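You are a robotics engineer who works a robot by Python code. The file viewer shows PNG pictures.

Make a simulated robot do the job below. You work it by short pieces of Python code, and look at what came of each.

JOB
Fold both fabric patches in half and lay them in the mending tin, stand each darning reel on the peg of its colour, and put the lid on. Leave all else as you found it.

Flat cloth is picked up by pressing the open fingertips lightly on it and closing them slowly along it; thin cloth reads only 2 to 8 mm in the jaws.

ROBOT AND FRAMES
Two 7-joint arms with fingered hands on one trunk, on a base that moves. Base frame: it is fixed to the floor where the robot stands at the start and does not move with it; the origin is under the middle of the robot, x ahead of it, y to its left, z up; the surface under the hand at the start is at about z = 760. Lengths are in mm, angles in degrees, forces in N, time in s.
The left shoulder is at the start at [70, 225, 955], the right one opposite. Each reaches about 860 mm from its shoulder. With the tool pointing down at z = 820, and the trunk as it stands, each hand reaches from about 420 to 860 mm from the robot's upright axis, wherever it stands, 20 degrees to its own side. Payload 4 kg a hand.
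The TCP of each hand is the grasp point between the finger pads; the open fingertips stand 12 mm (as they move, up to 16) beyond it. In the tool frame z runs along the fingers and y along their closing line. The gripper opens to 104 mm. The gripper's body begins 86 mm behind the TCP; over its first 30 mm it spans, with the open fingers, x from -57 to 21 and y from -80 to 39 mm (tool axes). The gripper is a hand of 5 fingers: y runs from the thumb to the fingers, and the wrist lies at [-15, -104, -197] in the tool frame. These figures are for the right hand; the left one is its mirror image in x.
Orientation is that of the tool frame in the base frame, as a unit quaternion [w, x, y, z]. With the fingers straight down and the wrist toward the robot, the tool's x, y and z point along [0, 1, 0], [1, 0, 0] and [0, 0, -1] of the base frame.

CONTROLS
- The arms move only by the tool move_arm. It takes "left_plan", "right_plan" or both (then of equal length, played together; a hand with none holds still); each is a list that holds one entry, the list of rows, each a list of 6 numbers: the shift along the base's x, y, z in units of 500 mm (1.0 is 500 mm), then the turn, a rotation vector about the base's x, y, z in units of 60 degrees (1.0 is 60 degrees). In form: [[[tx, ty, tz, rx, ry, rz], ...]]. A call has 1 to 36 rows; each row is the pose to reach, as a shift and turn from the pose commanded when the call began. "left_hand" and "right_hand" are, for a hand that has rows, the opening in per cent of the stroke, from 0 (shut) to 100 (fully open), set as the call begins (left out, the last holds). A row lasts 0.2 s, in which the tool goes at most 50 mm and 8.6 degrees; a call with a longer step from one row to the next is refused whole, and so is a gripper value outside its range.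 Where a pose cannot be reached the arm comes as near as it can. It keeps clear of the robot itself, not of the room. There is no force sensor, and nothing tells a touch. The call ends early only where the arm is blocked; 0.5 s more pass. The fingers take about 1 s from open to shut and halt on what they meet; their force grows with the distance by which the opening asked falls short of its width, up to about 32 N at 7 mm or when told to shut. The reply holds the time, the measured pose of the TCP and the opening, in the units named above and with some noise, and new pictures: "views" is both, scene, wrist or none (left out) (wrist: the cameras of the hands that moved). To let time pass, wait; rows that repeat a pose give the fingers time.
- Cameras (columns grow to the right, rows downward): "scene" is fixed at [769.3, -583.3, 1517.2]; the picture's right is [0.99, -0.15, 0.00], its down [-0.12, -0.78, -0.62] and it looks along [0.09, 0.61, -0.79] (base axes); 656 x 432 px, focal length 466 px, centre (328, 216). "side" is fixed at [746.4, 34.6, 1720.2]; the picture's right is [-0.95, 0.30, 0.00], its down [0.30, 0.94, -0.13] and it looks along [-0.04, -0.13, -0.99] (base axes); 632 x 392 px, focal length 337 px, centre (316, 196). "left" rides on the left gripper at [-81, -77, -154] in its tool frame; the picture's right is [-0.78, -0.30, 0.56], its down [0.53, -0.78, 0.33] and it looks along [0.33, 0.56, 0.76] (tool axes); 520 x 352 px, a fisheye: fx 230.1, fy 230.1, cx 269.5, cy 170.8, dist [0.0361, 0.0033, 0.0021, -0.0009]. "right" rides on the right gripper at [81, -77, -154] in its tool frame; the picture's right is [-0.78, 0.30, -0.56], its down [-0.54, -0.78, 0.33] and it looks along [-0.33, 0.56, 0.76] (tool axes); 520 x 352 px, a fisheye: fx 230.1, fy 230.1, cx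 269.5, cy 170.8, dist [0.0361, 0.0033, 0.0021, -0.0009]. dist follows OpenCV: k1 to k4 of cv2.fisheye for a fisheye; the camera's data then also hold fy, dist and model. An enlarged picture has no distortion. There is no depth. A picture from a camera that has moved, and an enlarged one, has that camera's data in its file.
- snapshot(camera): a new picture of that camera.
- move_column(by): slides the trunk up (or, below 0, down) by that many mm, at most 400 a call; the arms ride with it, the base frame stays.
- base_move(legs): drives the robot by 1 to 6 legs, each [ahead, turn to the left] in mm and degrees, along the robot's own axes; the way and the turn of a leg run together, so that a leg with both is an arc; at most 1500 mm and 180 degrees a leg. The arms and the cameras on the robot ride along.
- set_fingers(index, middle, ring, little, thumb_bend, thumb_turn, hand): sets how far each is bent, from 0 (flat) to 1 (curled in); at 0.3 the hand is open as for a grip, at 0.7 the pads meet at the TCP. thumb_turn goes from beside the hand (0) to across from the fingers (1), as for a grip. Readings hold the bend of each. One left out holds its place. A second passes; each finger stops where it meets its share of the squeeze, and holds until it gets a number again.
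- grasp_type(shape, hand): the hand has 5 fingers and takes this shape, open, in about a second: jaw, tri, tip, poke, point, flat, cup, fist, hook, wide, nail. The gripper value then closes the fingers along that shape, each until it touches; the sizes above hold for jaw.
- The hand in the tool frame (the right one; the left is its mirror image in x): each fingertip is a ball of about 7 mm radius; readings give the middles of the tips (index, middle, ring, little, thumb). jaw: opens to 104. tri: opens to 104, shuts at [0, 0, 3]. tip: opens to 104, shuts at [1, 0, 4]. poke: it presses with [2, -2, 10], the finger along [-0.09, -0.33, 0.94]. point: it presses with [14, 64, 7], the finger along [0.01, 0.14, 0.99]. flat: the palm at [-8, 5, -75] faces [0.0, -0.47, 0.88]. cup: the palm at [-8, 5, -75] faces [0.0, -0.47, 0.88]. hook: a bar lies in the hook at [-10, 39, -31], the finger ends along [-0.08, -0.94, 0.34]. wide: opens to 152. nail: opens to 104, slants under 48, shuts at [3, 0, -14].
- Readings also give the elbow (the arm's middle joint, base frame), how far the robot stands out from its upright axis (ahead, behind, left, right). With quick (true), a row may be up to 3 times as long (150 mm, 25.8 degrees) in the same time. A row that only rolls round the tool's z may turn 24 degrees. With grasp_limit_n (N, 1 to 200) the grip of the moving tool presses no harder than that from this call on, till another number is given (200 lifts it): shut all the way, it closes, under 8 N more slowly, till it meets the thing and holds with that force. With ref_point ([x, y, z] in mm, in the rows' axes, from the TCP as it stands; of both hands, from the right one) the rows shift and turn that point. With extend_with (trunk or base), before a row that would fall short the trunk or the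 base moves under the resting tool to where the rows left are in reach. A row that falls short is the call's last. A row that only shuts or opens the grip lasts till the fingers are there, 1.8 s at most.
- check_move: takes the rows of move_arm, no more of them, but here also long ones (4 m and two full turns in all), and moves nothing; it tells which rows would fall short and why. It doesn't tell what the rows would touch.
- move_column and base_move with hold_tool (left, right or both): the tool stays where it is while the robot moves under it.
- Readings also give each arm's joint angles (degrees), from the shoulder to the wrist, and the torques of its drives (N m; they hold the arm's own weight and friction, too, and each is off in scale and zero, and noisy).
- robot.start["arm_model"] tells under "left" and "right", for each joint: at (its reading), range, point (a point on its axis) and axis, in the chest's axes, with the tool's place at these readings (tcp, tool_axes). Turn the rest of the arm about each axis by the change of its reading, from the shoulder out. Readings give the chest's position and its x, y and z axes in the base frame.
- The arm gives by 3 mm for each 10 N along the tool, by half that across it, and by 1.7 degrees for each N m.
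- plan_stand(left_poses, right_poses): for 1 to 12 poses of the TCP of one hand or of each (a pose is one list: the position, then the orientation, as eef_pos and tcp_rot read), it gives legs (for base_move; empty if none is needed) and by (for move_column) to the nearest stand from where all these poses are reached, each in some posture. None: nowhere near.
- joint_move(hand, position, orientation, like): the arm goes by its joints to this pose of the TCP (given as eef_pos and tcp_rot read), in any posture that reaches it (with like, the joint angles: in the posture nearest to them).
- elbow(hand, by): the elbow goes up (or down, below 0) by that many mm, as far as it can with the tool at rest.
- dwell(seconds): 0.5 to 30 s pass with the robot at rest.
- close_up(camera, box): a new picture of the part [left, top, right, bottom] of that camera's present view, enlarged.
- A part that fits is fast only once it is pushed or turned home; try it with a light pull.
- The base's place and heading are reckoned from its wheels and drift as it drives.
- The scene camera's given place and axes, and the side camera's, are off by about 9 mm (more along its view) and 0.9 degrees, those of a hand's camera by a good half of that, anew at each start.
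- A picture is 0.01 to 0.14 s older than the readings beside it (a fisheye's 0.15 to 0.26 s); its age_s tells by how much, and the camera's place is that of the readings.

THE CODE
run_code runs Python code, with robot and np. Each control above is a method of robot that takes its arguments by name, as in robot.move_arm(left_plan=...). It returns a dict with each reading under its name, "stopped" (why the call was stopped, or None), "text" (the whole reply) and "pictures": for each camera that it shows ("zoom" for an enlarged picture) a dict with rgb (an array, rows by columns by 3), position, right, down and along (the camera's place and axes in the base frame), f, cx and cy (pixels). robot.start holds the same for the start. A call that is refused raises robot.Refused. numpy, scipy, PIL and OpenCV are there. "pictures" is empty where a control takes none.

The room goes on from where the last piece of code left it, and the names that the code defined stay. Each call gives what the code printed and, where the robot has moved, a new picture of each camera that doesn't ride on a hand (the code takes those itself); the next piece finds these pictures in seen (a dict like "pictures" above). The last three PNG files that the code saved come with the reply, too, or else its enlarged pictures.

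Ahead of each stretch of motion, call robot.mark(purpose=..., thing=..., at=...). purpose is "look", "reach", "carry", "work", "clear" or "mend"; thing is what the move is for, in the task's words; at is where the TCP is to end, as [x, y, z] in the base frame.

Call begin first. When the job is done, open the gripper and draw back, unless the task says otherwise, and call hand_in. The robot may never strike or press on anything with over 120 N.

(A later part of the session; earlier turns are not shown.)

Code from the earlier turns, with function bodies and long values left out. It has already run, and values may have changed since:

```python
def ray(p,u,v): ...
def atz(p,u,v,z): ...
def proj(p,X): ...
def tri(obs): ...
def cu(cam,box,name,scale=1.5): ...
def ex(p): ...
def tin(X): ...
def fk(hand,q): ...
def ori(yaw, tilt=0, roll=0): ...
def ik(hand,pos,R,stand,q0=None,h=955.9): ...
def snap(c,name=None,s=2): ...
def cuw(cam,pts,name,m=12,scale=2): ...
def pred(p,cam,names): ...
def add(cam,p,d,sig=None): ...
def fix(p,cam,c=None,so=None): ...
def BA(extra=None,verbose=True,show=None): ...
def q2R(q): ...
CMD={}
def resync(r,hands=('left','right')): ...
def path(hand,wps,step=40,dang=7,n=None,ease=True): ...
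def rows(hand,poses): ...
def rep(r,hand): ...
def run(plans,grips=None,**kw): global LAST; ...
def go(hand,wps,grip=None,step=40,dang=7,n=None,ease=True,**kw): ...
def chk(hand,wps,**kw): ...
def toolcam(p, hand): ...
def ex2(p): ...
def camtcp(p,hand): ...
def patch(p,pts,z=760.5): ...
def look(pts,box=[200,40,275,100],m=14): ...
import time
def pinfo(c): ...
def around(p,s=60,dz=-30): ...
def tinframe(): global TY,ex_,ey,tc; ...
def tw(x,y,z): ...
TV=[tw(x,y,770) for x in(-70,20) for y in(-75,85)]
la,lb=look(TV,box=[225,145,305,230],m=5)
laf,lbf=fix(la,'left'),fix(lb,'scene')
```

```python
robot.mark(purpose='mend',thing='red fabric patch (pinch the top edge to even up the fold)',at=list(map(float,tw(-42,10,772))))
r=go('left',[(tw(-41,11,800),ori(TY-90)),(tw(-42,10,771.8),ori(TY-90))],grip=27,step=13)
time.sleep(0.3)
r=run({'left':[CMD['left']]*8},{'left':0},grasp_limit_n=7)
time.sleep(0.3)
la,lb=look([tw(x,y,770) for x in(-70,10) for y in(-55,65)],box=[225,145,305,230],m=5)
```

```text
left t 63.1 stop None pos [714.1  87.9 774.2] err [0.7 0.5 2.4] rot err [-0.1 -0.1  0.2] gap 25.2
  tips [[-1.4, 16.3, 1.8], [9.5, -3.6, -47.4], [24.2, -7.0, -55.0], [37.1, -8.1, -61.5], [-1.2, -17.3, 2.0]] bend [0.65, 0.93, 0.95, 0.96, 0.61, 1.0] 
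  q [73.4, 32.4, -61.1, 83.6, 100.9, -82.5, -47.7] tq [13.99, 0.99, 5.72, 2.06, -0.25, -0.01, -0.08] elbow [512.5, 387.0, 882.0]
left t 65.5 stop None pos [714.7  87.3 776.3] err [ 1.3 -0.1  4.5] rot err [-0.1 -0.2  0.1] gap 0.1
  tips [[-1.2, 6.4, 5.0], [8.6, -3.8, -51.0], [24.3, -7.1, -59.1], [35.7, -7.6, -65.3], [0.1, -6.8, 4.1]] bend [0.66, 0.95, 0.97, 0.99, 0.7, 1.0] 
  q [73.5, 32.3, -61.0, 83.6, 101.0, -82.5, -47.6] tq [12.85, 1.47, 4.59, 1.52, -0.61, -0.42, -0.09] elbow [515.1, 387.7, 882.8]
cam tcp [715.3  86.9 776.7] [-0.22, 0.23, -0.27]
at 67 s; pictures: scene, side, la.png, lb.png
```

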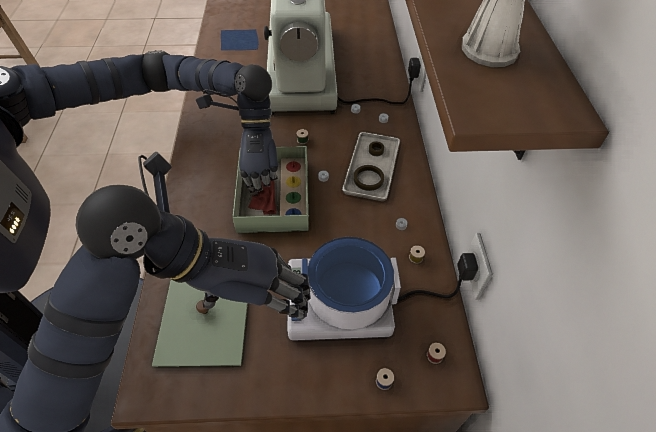

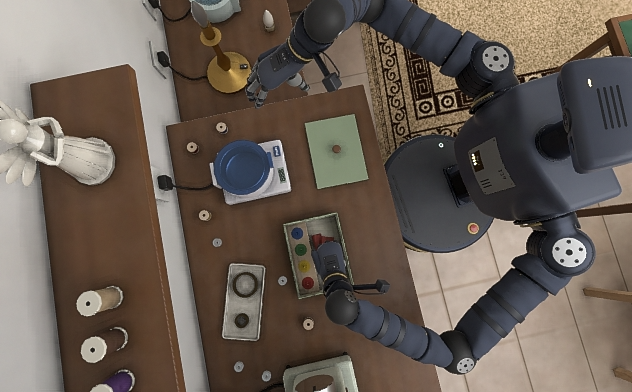

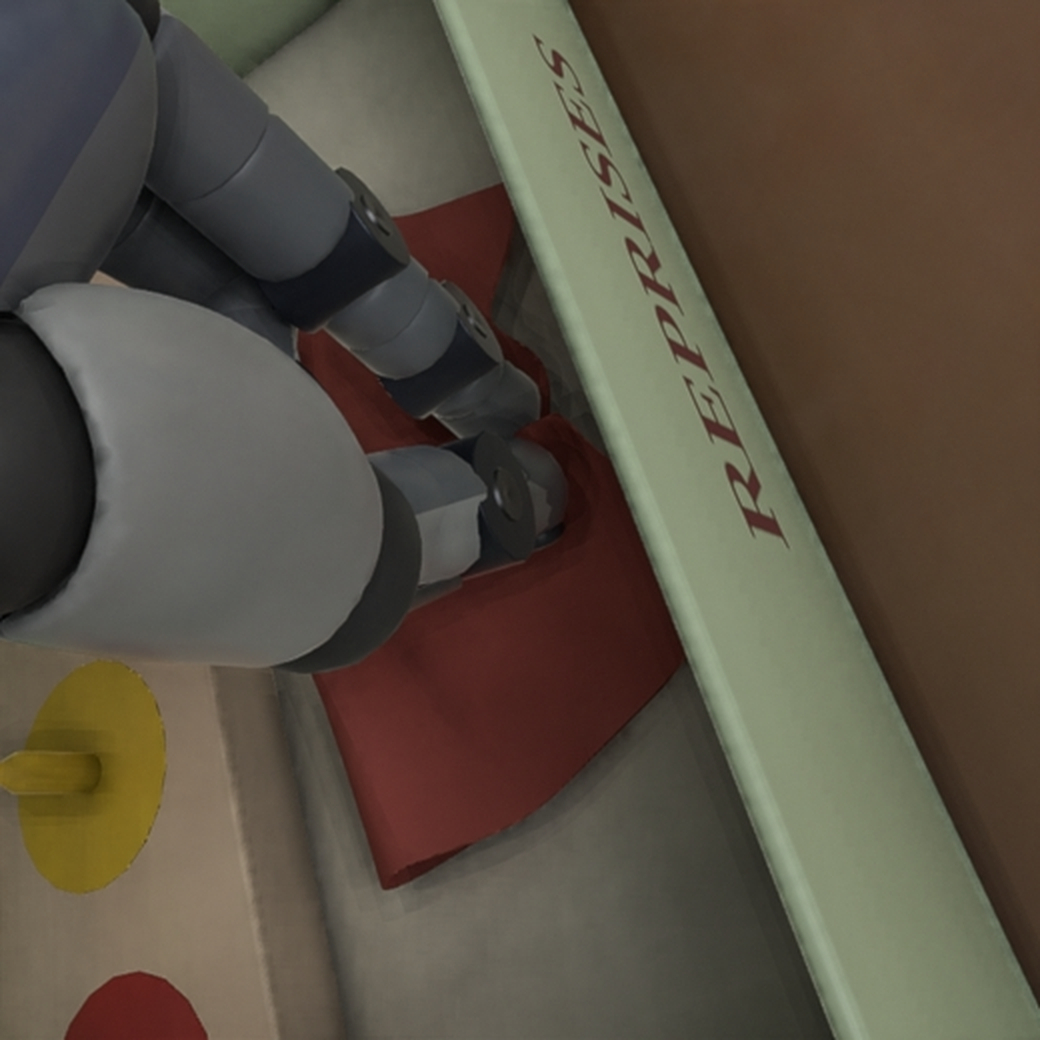

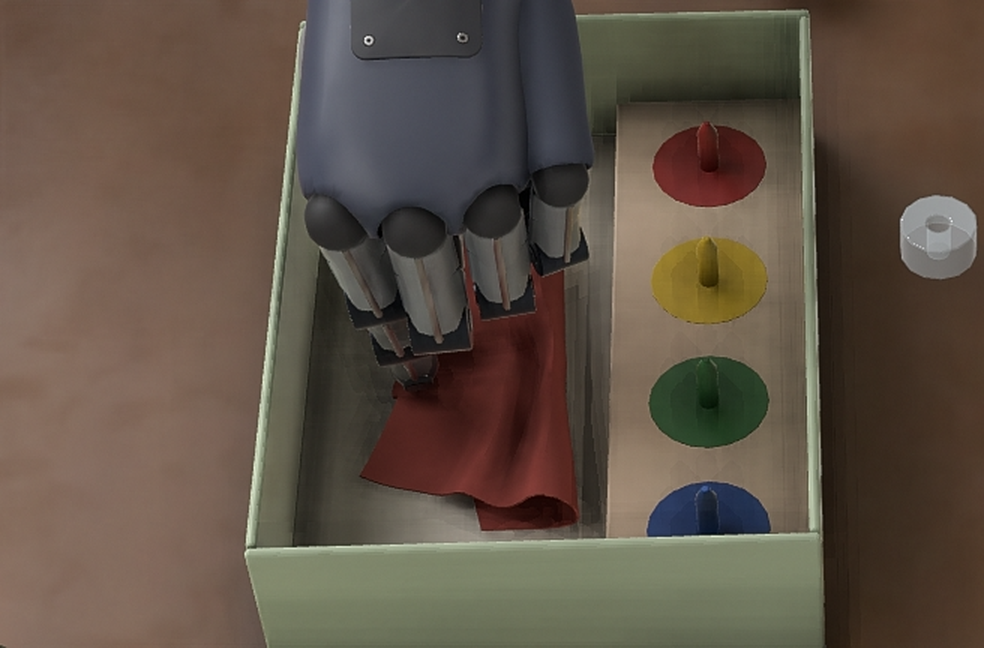

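```python
robot.mark(purpose='mend',thing='red fabric patch (lift the top edge)',at=list(map(float,tw(-28,10,825))))
r=go('left',[(tw(-41,10,795),None),(tw(-28,10,825),None)],step=13)
time.sleep(0.3)
la,lb=look([tw(x,y,780) for x in(-70,20) for y in(-55,75)],box=[225,135,305,220],m=5)
```

```text
left t 68.4 stop None pos [728.6  87.8 826.3] err [1.3 1.8 1.3] rot err [-0.  -0.1  0.1] gap 0.1
  tips [[-1.2, 6.4, 5.0], [9.3, -2.0, -58.1], [25.9, -5.0, -65.3], [36.7, -4.7, -71.5], [0.1, -6.8, 4.1]] bend [0.66, 1.0, 1.0, 1.0, 0.7, 1.0] 
  q [79.3, 29.8, -60.1, 78.4, 103.3, -87.1, -47.0] tq [18.02, 0.09, 8.06, 2.05, 0.45, 0.27, -0.07] elbow [527.9, 375.9, 908.6]
cam tcp [728.2  87.7 824.9] [-0.03, -0.11, -0.18]
at 70 s; pictures: scene, side, la.png, lb.png
```

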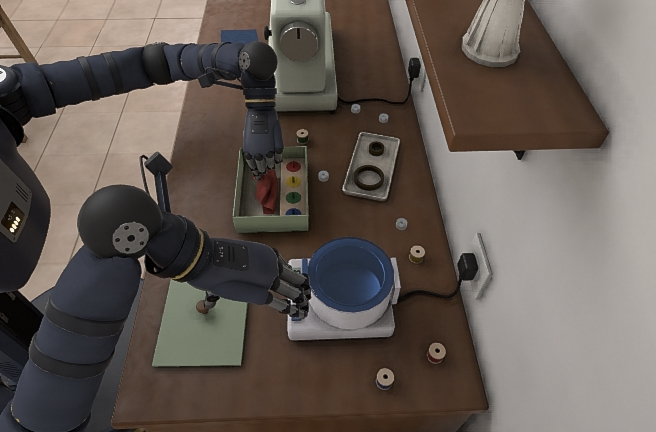

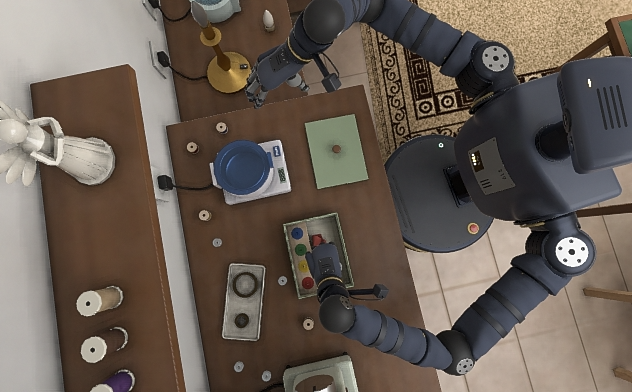

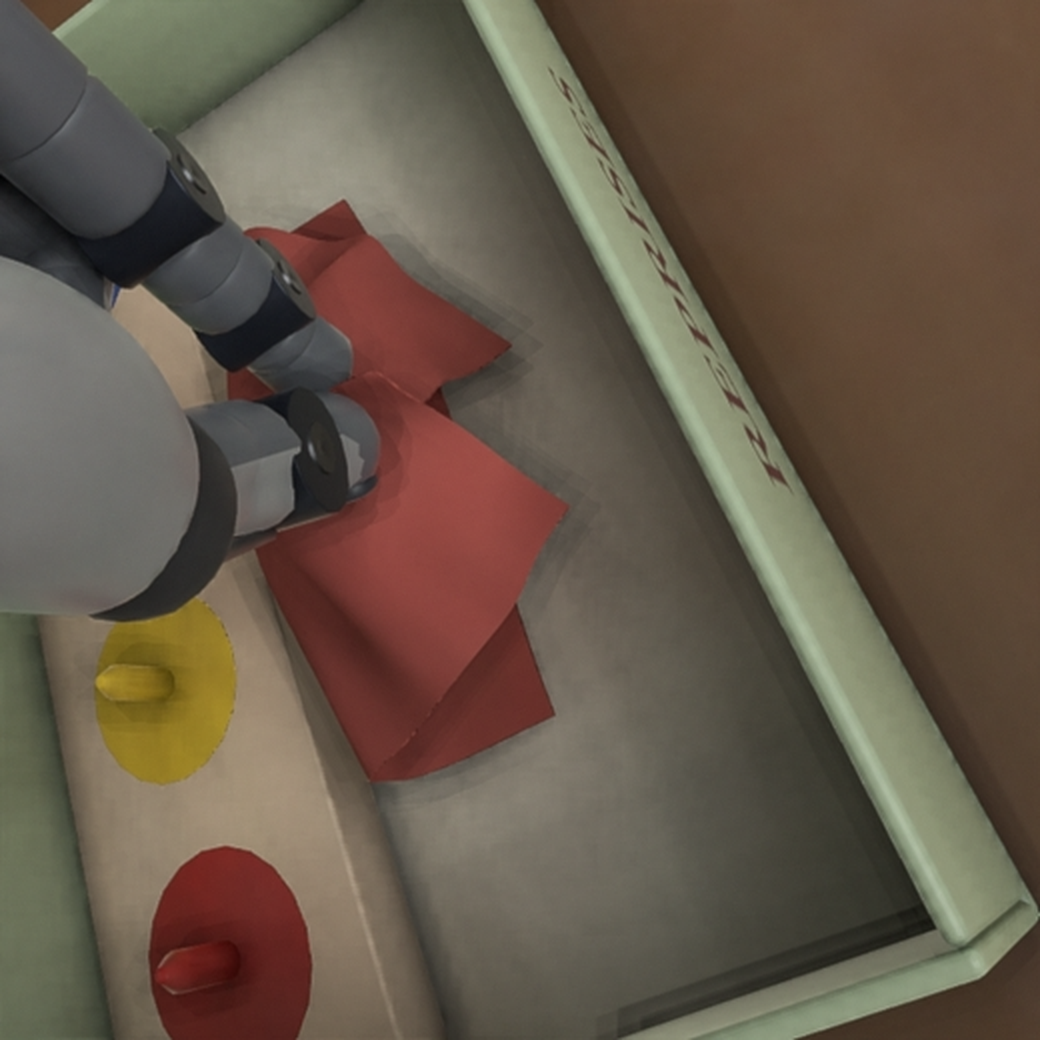

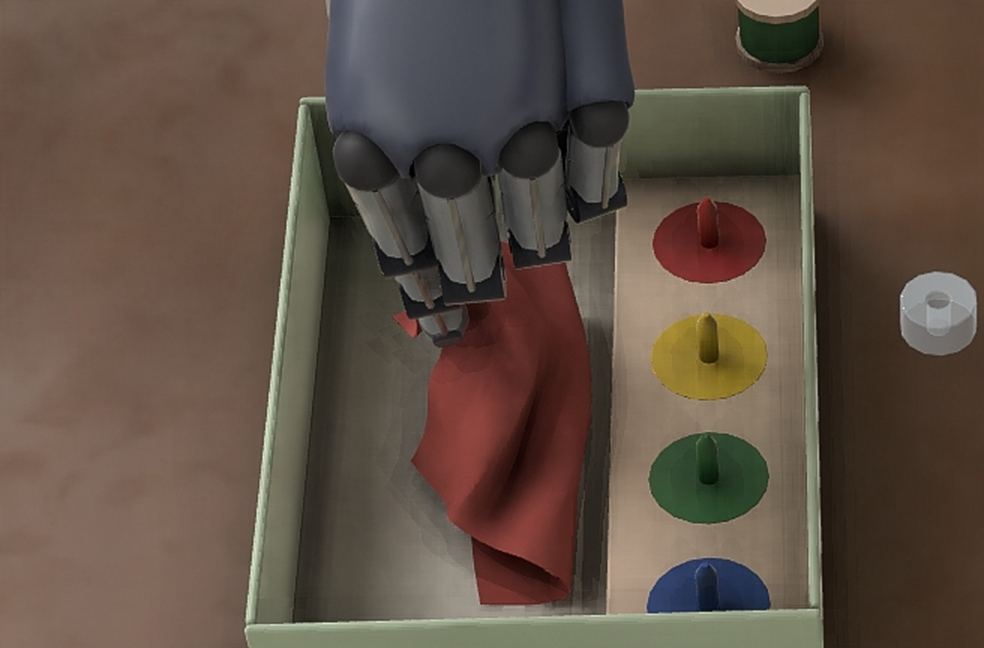

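```python
robot.mark(purpose='mend',thing='red fabric patch (lay the top edge on the bottom edge)',at=list(map(float,tw(-8,8,782))))
r=go('left',[(tw(-12,9,818),None),(tw(-5,8,800),None),(tw(-8,8,783),None)],step=9)
time.sleep(0.3)
la,lb=look([tw(x,y,775) for x in(-60,30) for y in(-55,75)],box=[230,145,305,220],m=5)
```

```text
left t 72.0 stop None pos [745.7  83.5 782. ] err [-1.3  1.3 -1. ] rot err [ 0.1 -0.1  0.1] gap 0.1
  tips [[-0.7, 5.7, 5.0], [9.3, -2.0, -58.1], [25.9, -5.0, -65.3], [36.7, -4.7, -71.5], [0.1, -6.8, 4.1]] bend [0.66, 1.0, 1.0, 1.0, 0.7, 1.0] 
  q [76.0, 27.6, -61.0, 73.6, 100.7, -84.8, -51.9] tq [17.71, 1.0, 8.1, 3.11, 0.49, 0.4, 0.03] elbow [531.2, 362.8, 893.6]
cam tcp [745.6  84.  783. ] [0.09, 0.01, -0.25]
at 73 s; pictures: scene, side, la.png, lb.png
```

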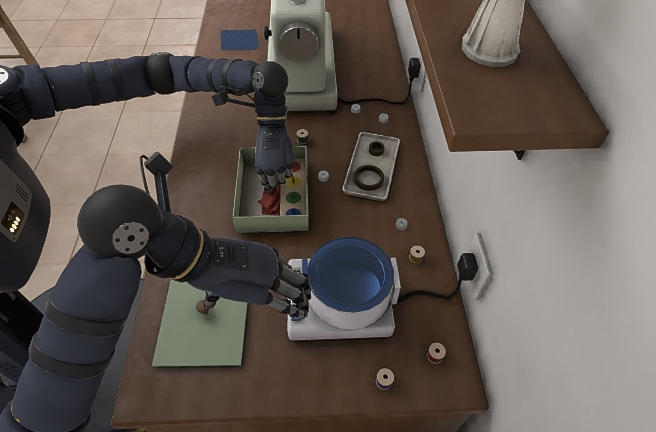

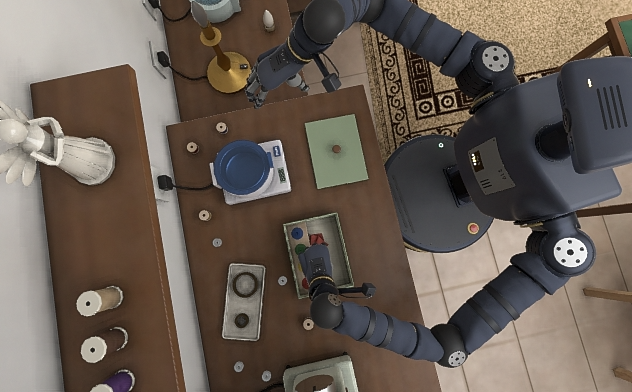

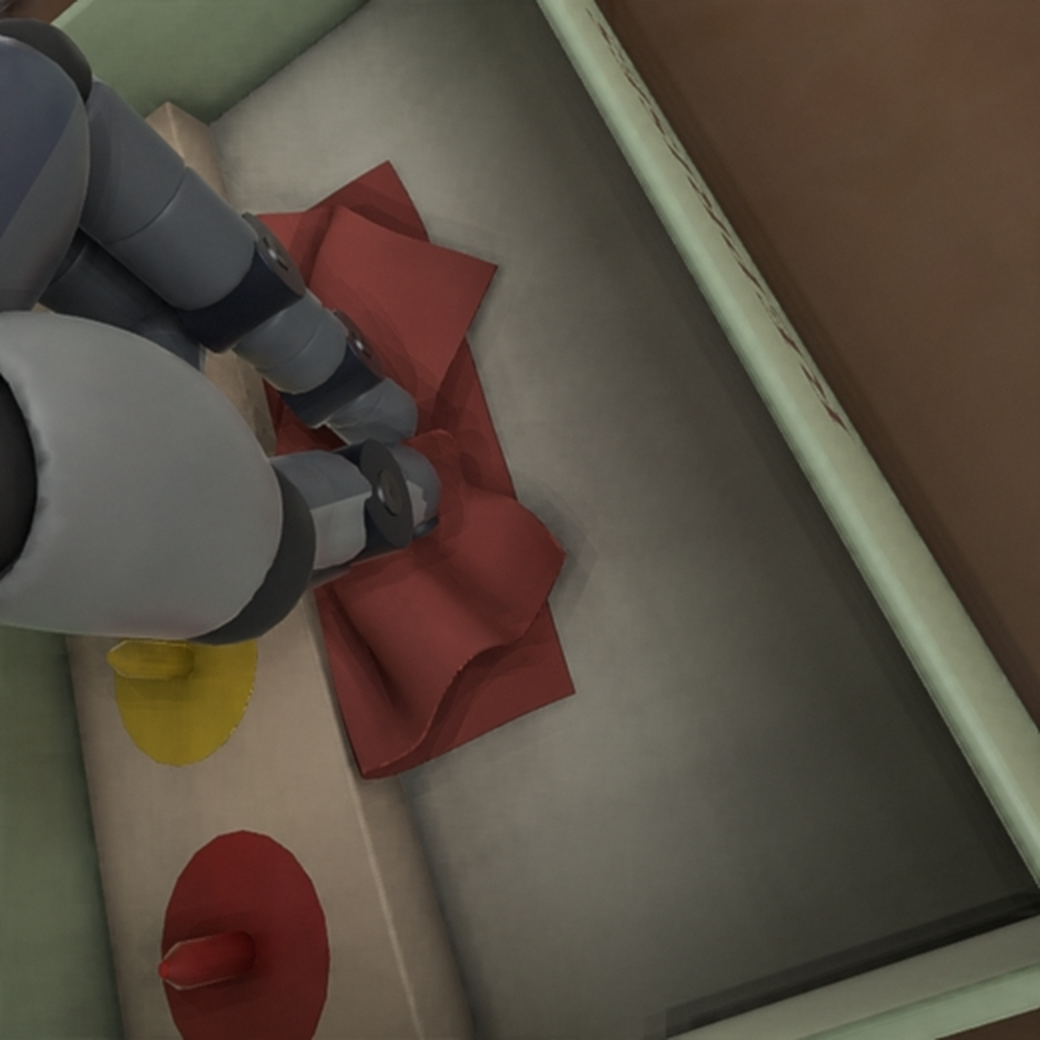

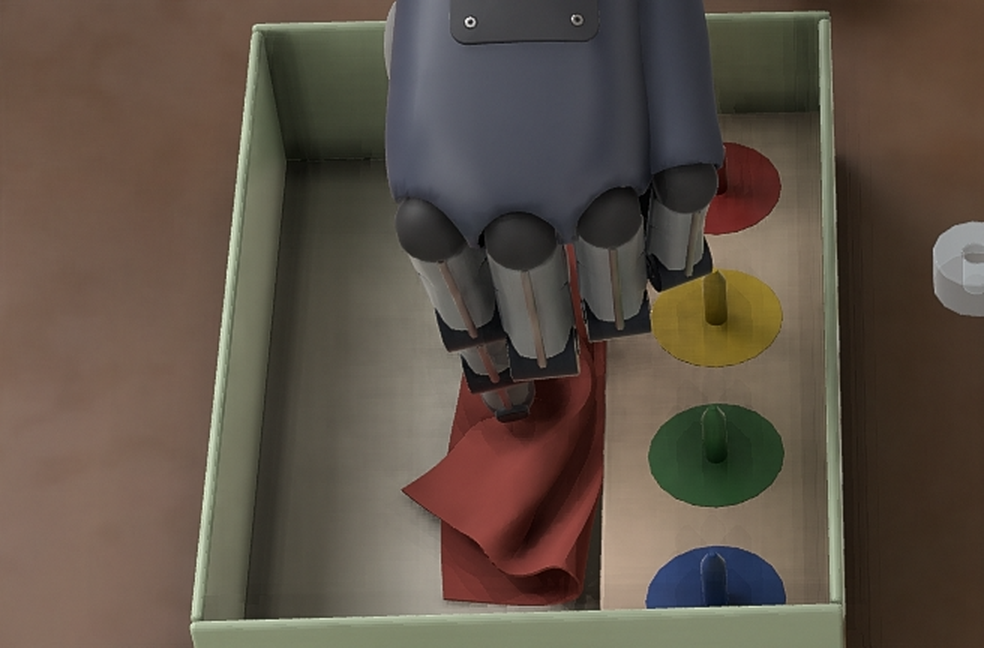

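```python
robot.mark(purpose='mend',thing='red fabric patch (slide it away from the bar)',at=list(map(float,tw(-50,8,775))))
r=go('left',[(tw(-8,8,774.5),None)],n=2,ease=False)
r=go('left',[(tw(-50,8,774.5),None)],step=10)
time.sleep(0.3)
la,lb=look([tw(x,y,775) for x in(-70,10) for y in(-55,75)],box=[225,145,300,220],m=5)
```

```text
left t 74.2 stop None pos [747.1  82.4 776.5] err [0.1 0.2 2. ] rot err [-0.1 -0.1  0.1] gap 0.1
  tips [[-0.7, 5.7, 5.0], [9.3, -2.0, -58.1], [25.9, -5.0, -65.3], [36.7, -4.7, -71.5], [0.1, -6.8, 4.1]] bend [0.66, 1.0, 1.0, 1.0, 0.7, 1.0] 
  q [75.3, 27.6, -61.0, 73.6, 100.4, -84.2, -52.4] tq [16.16, -0.1, 6.4, 2.2, 0.17, 0.16, -0.04] elbow [528.5, 365.0, 889.7]
left t 75.8 stop None pos [705.2  85.8 776.8] err [-0.  -0.3  2.3] rot err [-0.  -0.2  0.1] gap 0.1
  tips [[-0.7, 5.7, 5.0], [9.3, -2.0, -58.1], [25.9, -5.0, -65.3], [36.7, -4.7, -71.5], [0.1, -6.8, 4.1]] bend [0.66, 1.0, 1.0, 1.0, 0.7, 1.0] 
  q [73.8, 33.5, -61.8, 86.1, 101.5, -81.8, -45.9] tq [15.06, 1.06, 7.31, 2.51, 0.32, 0.19, 0.0] elbow [515.0, 395.1, 884.7]
cam tcp [704.8  84.5 775.3] [-0.09, 0.07, -0.16]
at 76 s; pictures: scene, side, la.png, lb.png
```

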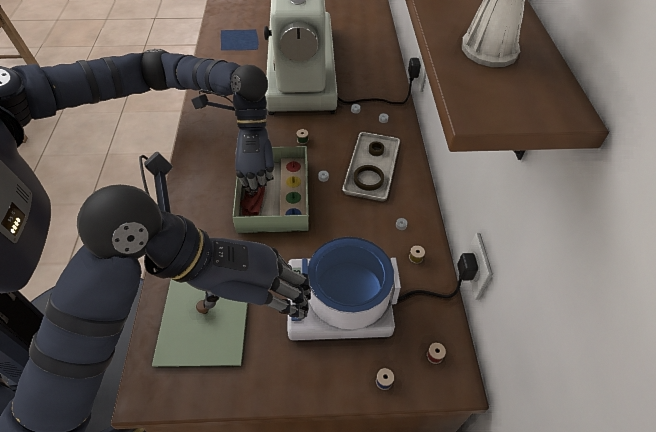

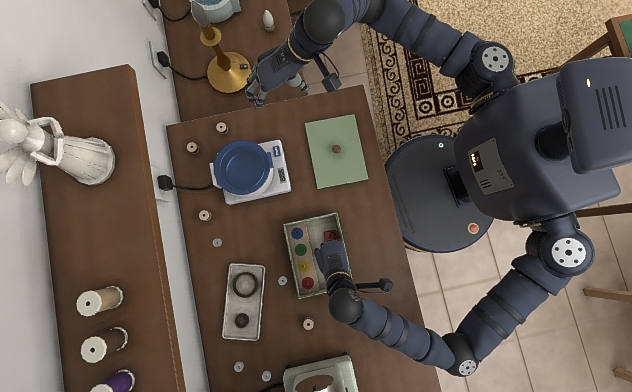

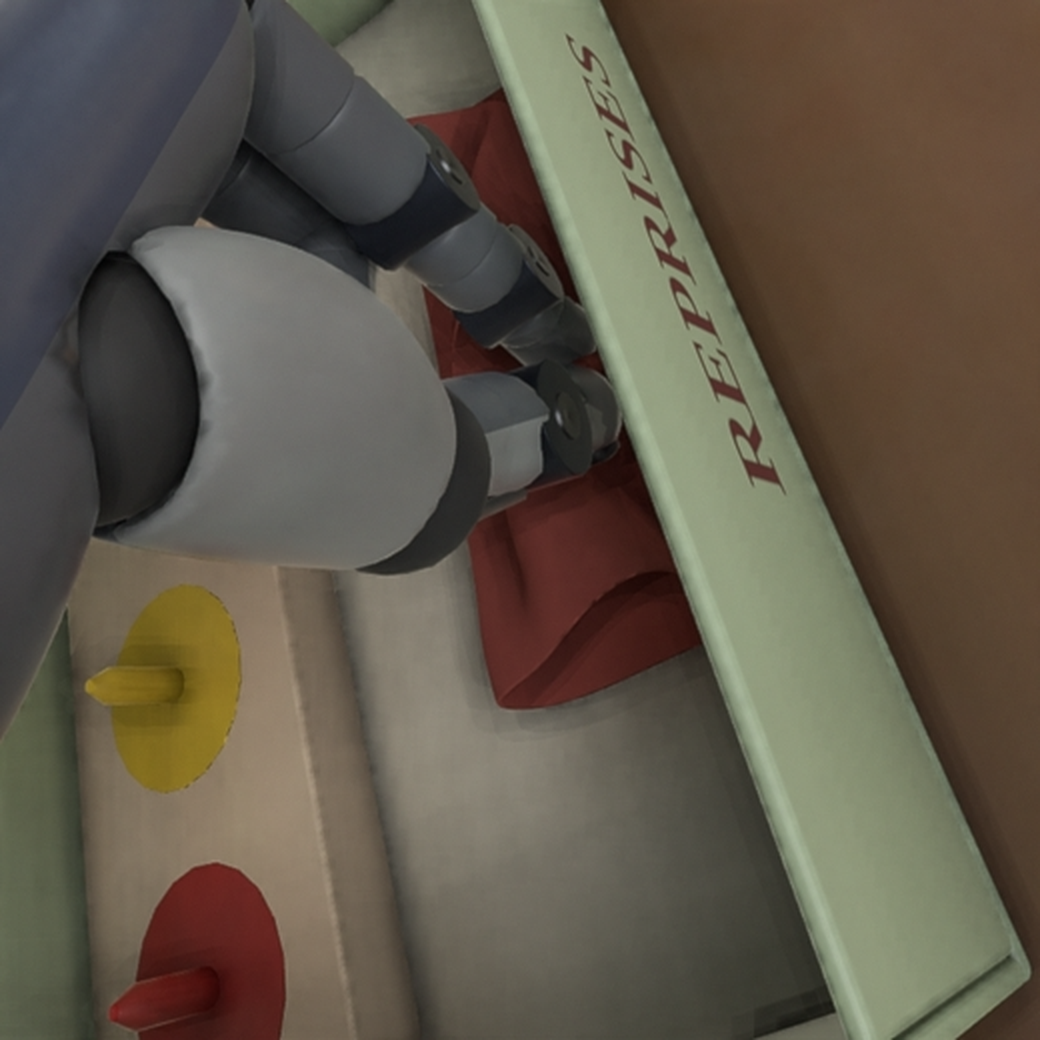

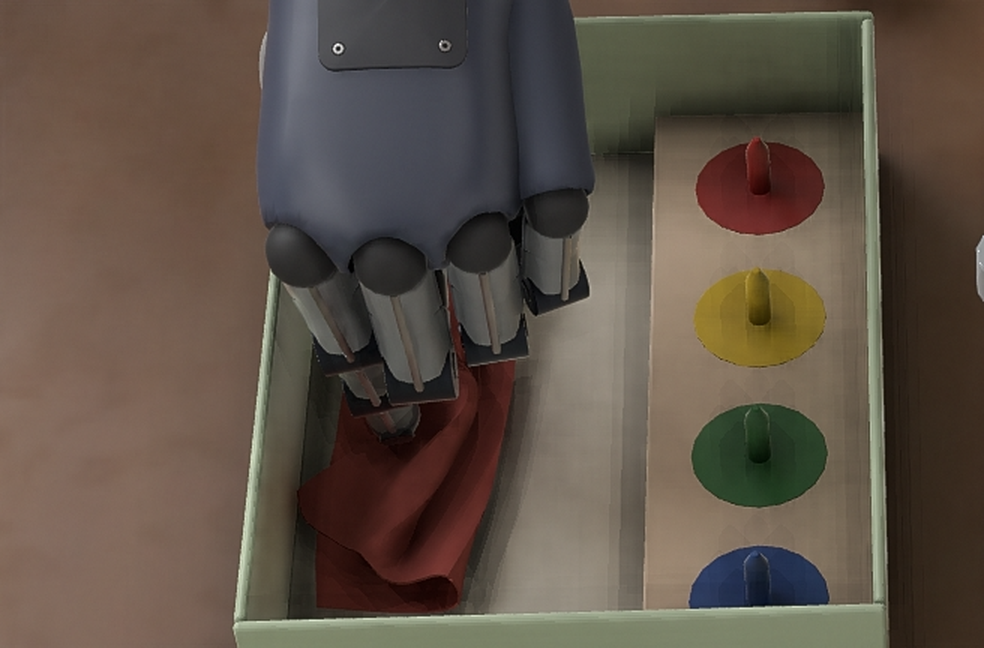

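```python
robot.mark(purpose='mend',thing='red fabric patch (open the uneven fold)',at=list(map(float,tw(22,8,798))))
r=go('left',[(tw(-45,8,800),None),(tw(-25,8,820),None),(tw(2,8,817),None),(tw(22,8,798),None)],step=12)
time.sleep(0.3)
la,lb=look([tw(x,y,775) for x in(-70,30) for y in(-55,75)],box=[230,145,305,220],m=5)
```

```text
left t 78.3 stop None pos [777.7  80.  797.3] err [ 0.8  0.6 -0.7] rot err [ 0.1 -0.1  0.1] gap 0.1
  tips [[-0.7, 5.7, 5.0], [9.3, -2.0, -58.1], [25.9, -5.0, -65.3], [36.7, -4.7, -71.5], [0.1, -6.8, 4.1]] bend [0.66, 1.0, 1.0, 1.0, 0.7, 1.0] 
  q [80.0, 22.3, -61.0, 62.3, 101.0, -87.5, -56.5] tq [18.89, 0.43, 7.33, 3.34, 0.5, 0.38, 0.0] elbow [543.6, 334.4, 913.0]
cam tcp [777.5  80.5 797.8] [0.06, 0.03, -0.38]
at 80 s; pictures: scene, side, la.png, lb.png
```

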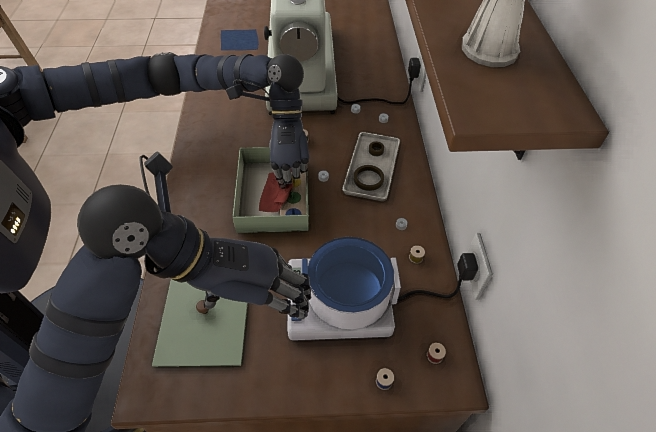

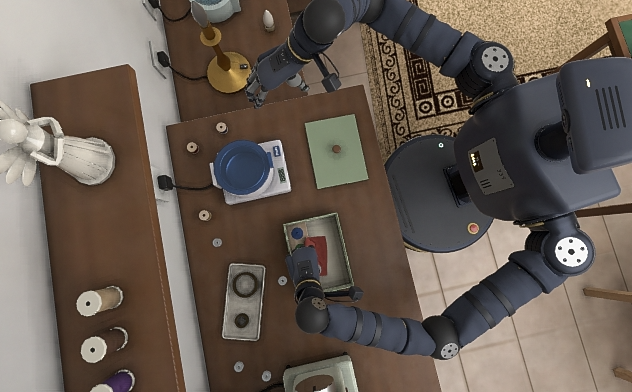

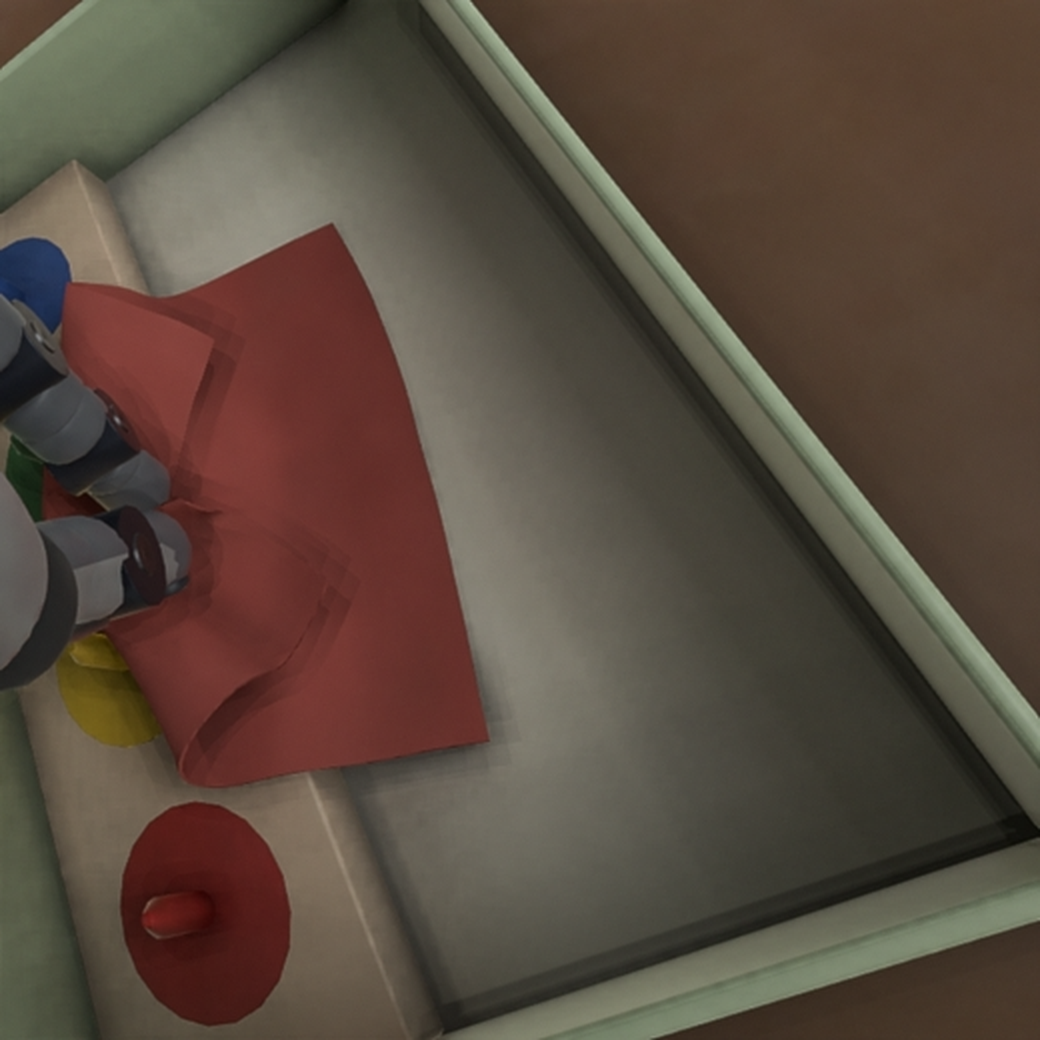

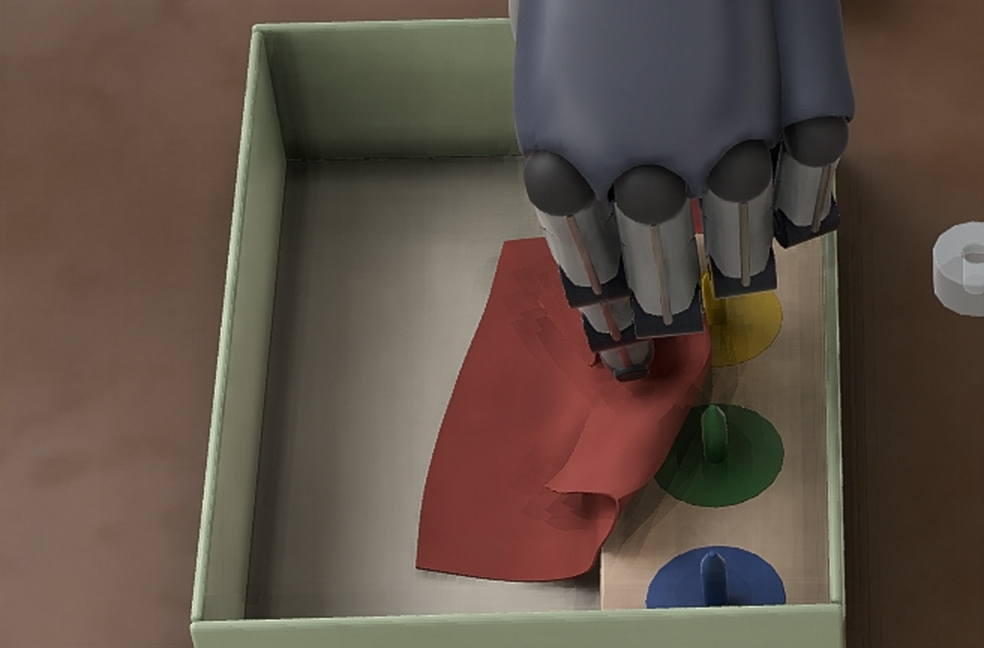

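```python
robot.mark(purpose='work',thing='red fabric patch (fold edge onto edge)',at=list(map(float,tw(-15,10,787))))
r=go('left',[(tw(5,9,794),None),(tw(-15,10,787),None)],step=10)
time.sleep(0.3)
la,lb=look([tw(x,y,775) for x in(-70,30) for y in(-55,75)],box=[230,145,305,220],m=5)
```

```text
left t 81.3 stop None pos [741.3  85.9 784.8] err [ 1.   1.1 -2.2] rot err [ 0.1 -0.2  0.1] gap 0.1
  tips [[-0.7, 5.7, 5.0], [9.3, -2.0, -58.1], [25.9, -5.0, -65.3], [36.7, -4.7, -71.5], [0.1, -6.8, 4.1]] bend [0.66, 1.0, 1.0, 1.0, 0.7, 1.0] 
  q [76.7, 28.8, -61.8, 75.5, 101.7, -84.4, -50.9] tq [18.17, 0.57, 8.11, 2.35, 0.56, 0.35, -0.03] elbow [526.9, 367.6, 898.9]
cam tcp [740.5  84.5 785.4] [0.02, -0.11, -0.23]
at 83 s; pictures: scene, side, la.png, lb.png
```

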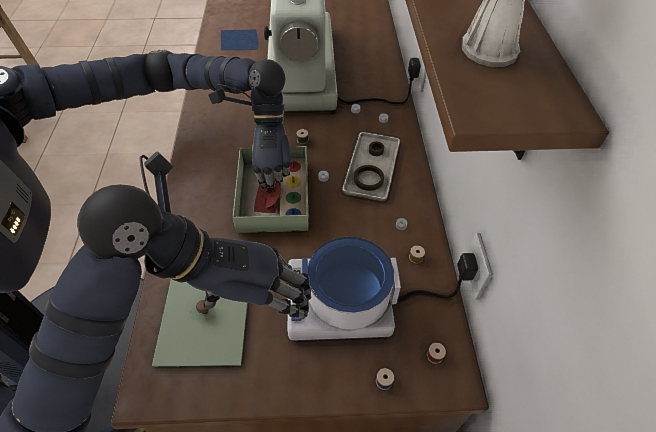

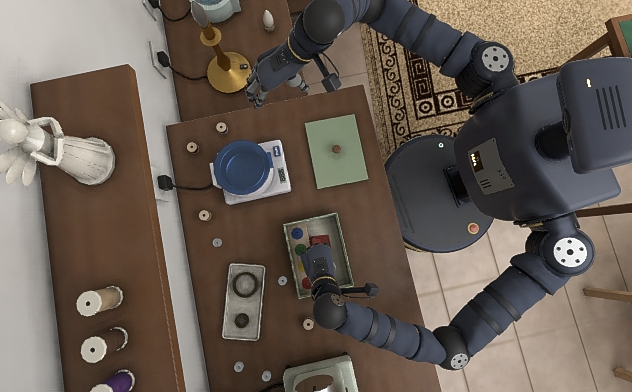

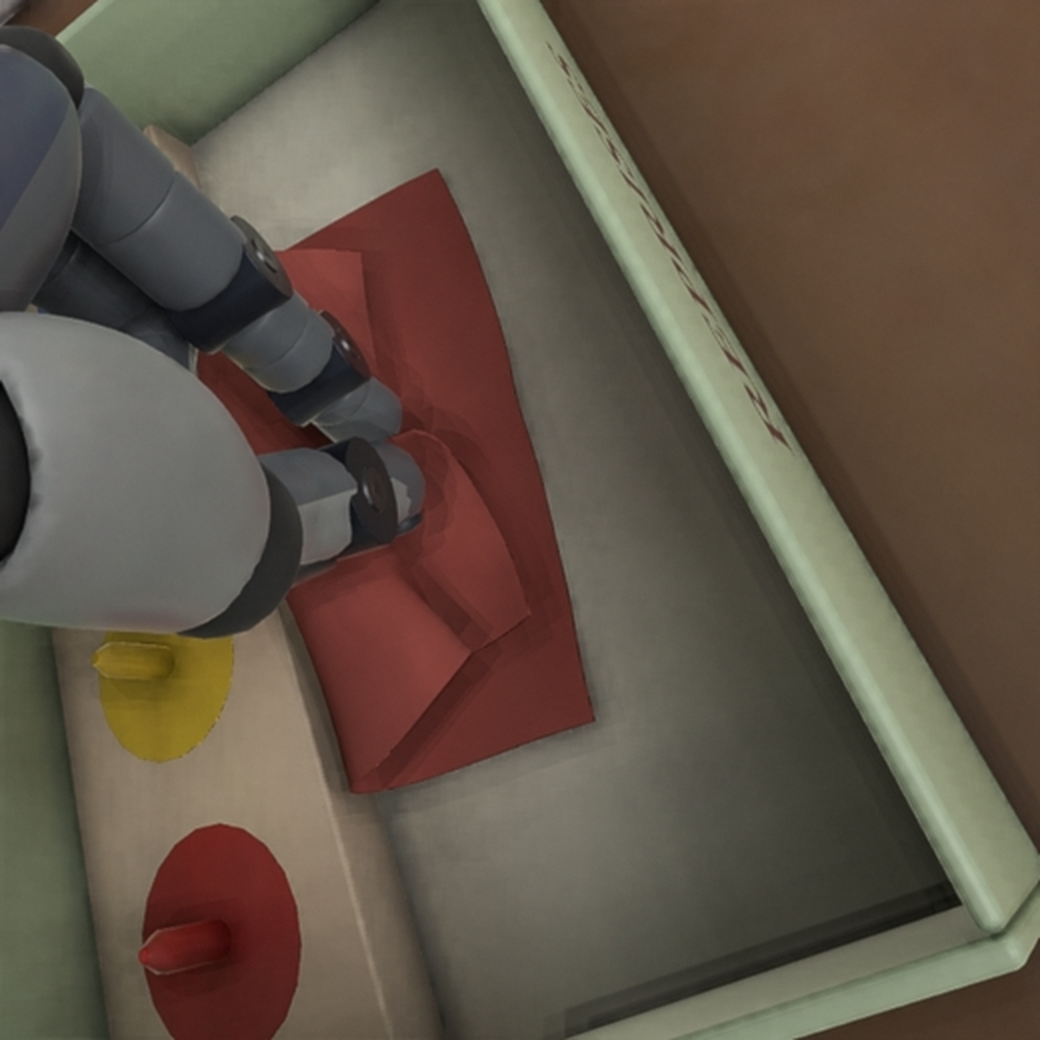

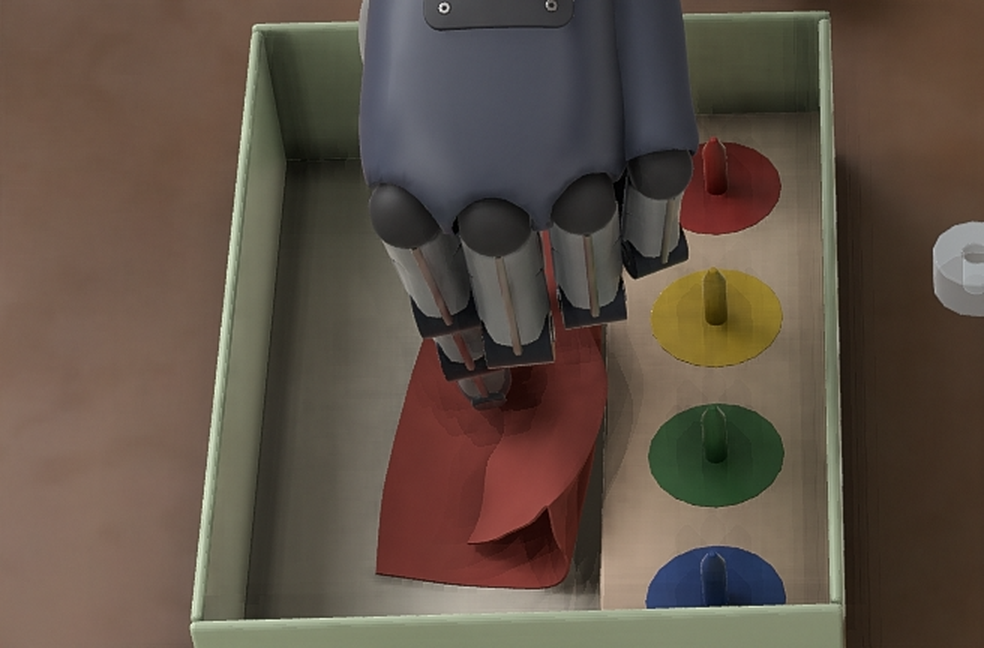

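```python
robot.mark(purpose='work',thing='red fabric patch (fold edge onto edge)',at=list(map(float,tw(-33,9,781))))
r=go('left',[(tw(-33,9,781),None)],step=7)
time.sleep(0.3)
la,lb=look([tw(x,y,775) for x in(-70,30) for y in(-55,75)],box=[230,145,305,220],m=5)
```

```text
left t 84.2 stop None pos [722.9  86.9 781.1] err [0.7 1.4 0.1] rot err [ 0.1 -0.1  0.1] gap 0.1
  tips [[-0.7, 5.7, 5.0], [9.3, -2.0, -58.1], [25.9, -5.0, -65.3], [36.7, -4.7, -71.5], [0.1, -6.8, 4.1]] bend [0.66, 1.0, 1.0, 1.0, 0.7, 1.0] 
  q [75.0, 31.3, -61.5, 81.1, 101.5, -83.3, -48.3] tq [17.27, 1.01, 8.47, 2.78, 0.59, 0.26, 0.01] elbow [521.7, 382.8, 891.0]
cam tcp [721.3  87.5 780.9] [0.06, -0.07, -0.21]
at 85 s; pictures: scene, side, la.png, lb.png
```

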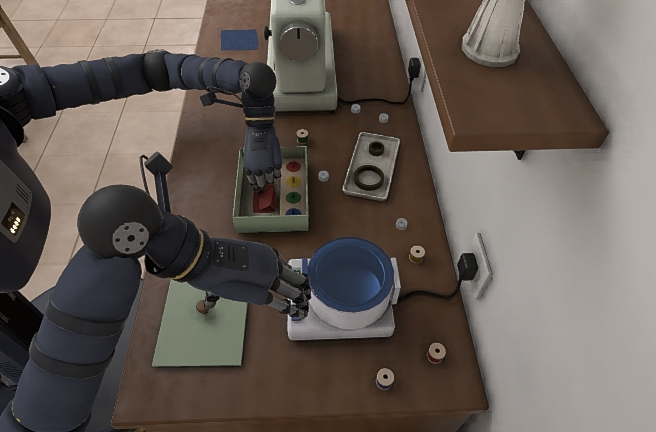

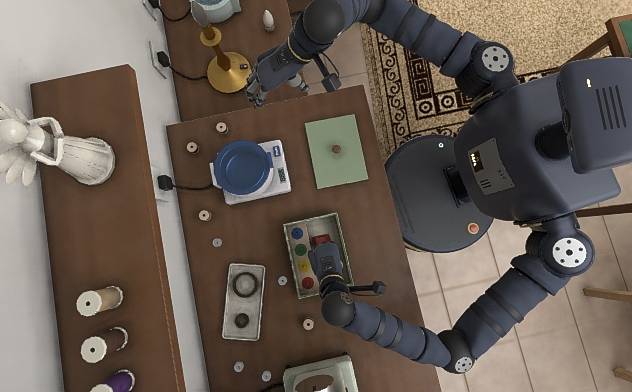

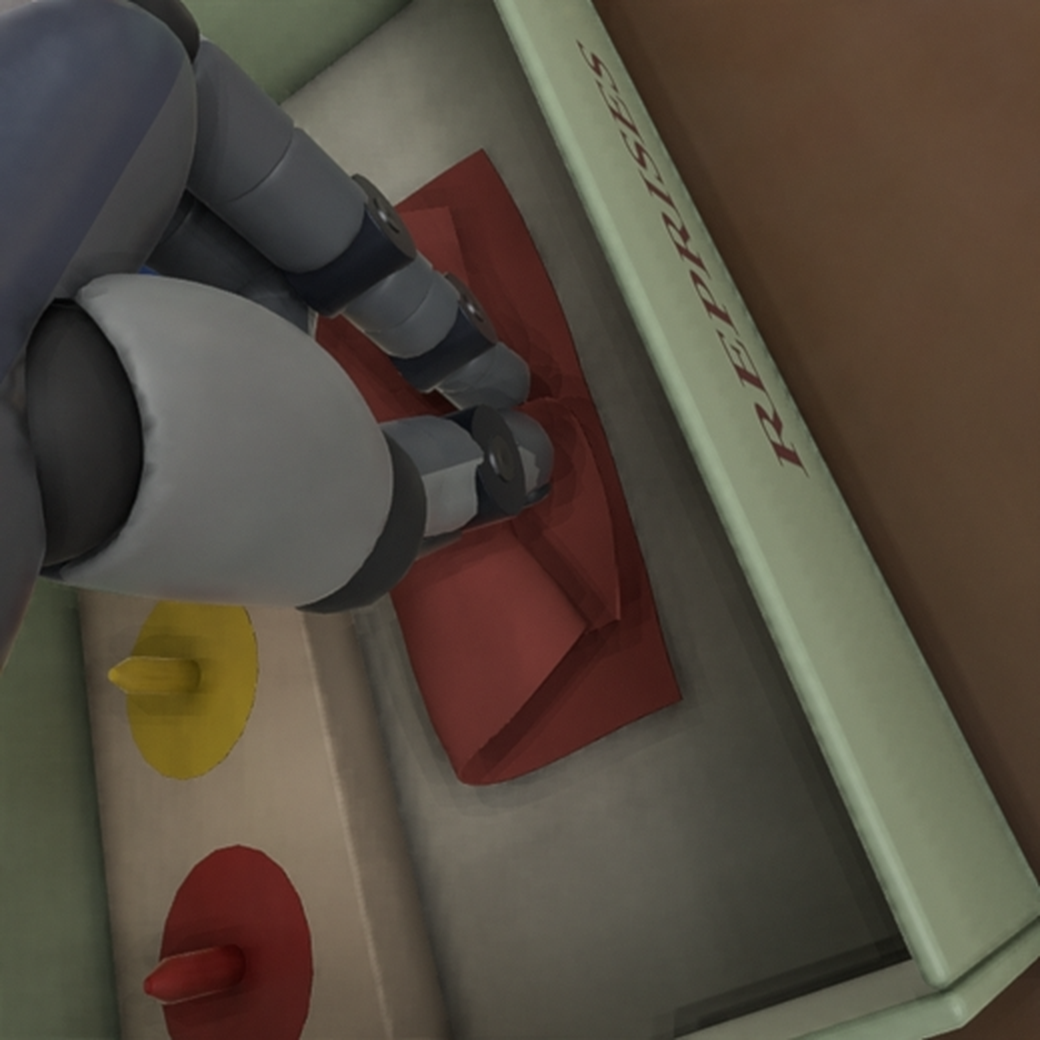

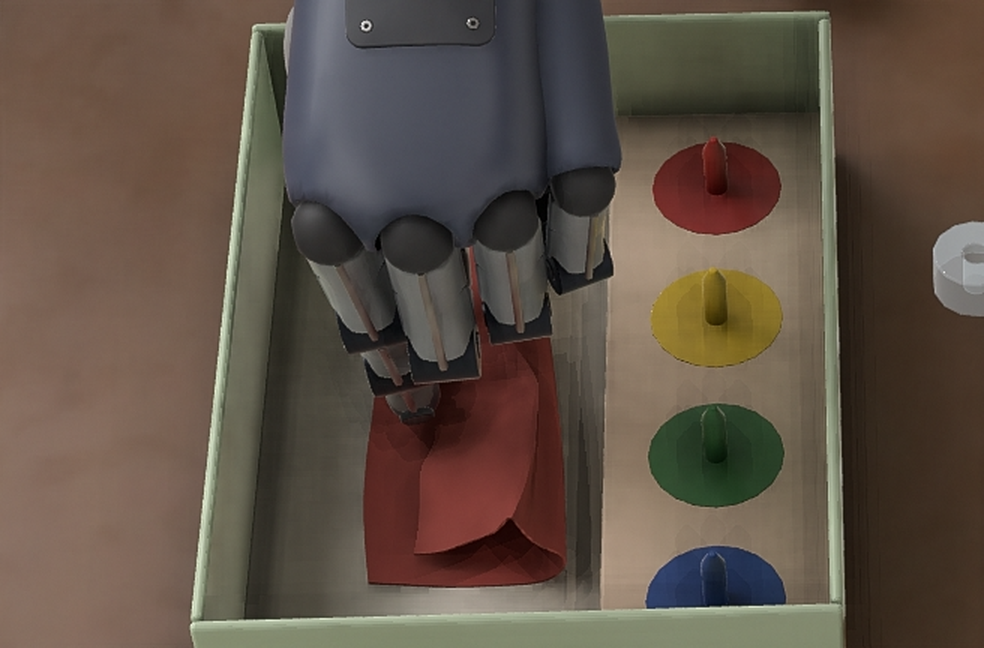

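```python
robot.mark(purpose='work',thing='red fabric patch (smooth the folded edge)',at=list(map(float,tw(-37,9,775))))
r=go('left',[(tw(-37,9,779),None),(tw(-37,9,774.3),None)],n=3,ease=False)
r=run({'left':[CMD['left']]*4},{'left':80},grasp_limit_n=200)
robot.mark(purpose='clear',thing='red fabric patch',at=list(map(float,tw(-35,20,840))))
r=go('left',[(tw(-37,9,800),None),(tw(-35,20,840),None)],step=22)
time.sleep(0.3)
la,lb=look([tw(x,y,775) for x in(-70,30) for y in(-55,75)],box=[230,145,305,220],m=5)
```

```text
left t 86.1 stop None pos [717.9  86.5 775.8] err [-0.4  0.6  1.5] rot err [-0.  -0.2  0.1] gap 0.1
  tips [[-0.7, 5.7, 5.0], [9.3, -2.0, -58.1], [25.9, -5.0, -65.3], [36.7, -4.7, -71.5], [0.1, -6.8, 4.1]] bend [0.66, 1.0, 1.0, 1.0, 0.7, 1.0] 
  q [74.1, 31.7, -61.5, 82.3, 101.1, -82.7, -48.0] tq [15.37, 0.3, 6.72, 2.13, 0.24, 0.21, -0.07] elbow [516.0, 384.8, 884.7]
left t 88.0 stop None pos [717.8  86.  775.3] err [-0.5  0.1  1. ] rot err [-0.2 -0.1  0.2] gap 60.0
  tips [[0.0, 35.0, 5.2], [8.8, -3.3, -52.9], [26.1, -5.8, -60.3], [36.1, -7.0, -66.3], [0.2, -37.5, 3.7]] bend [0.47, 0.97, 0.98, 0.99, 0.47, 1.0] 
  q [74.0, 31.8, -61.5, 82.3, 101.3, -82.6, -48.1] tq [15.45, 1.41, 7.3, 2.37, 0.09, 0.15, -0.07] elbow [515.3, 383.9, 885.5]
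left t 89.2 stop None pos [723.1  95.8 839.3] err [ 1.8 -0.9 -0.7] rot err [0.  0.  0.1] gap 80.9
  tips [[0.0, 48.4, 3.7], [9.3, -4.2, -48.0], [25.1, -7.0, -54.7], [35.8, -8.2, -60.0], [-0.1, -49.5, 2.2]] bend [0.38, 0.93, 0.95, 0.96, 0.38, 0.99] 
  q [81.5, 31.3, -60.3, 79.2, 105.4, -88.3, -46.3] tq [17.21, -0.09, 8.29, 1.83, 0.48, 0.37, -0.06] elbow [526.0, 383.6, 921.8]
cam tcp [722.5  97.  839.6] [0.05, -0.07, -0.17]
at 89 s; pictures: scene, side, la.png, lb.png
```

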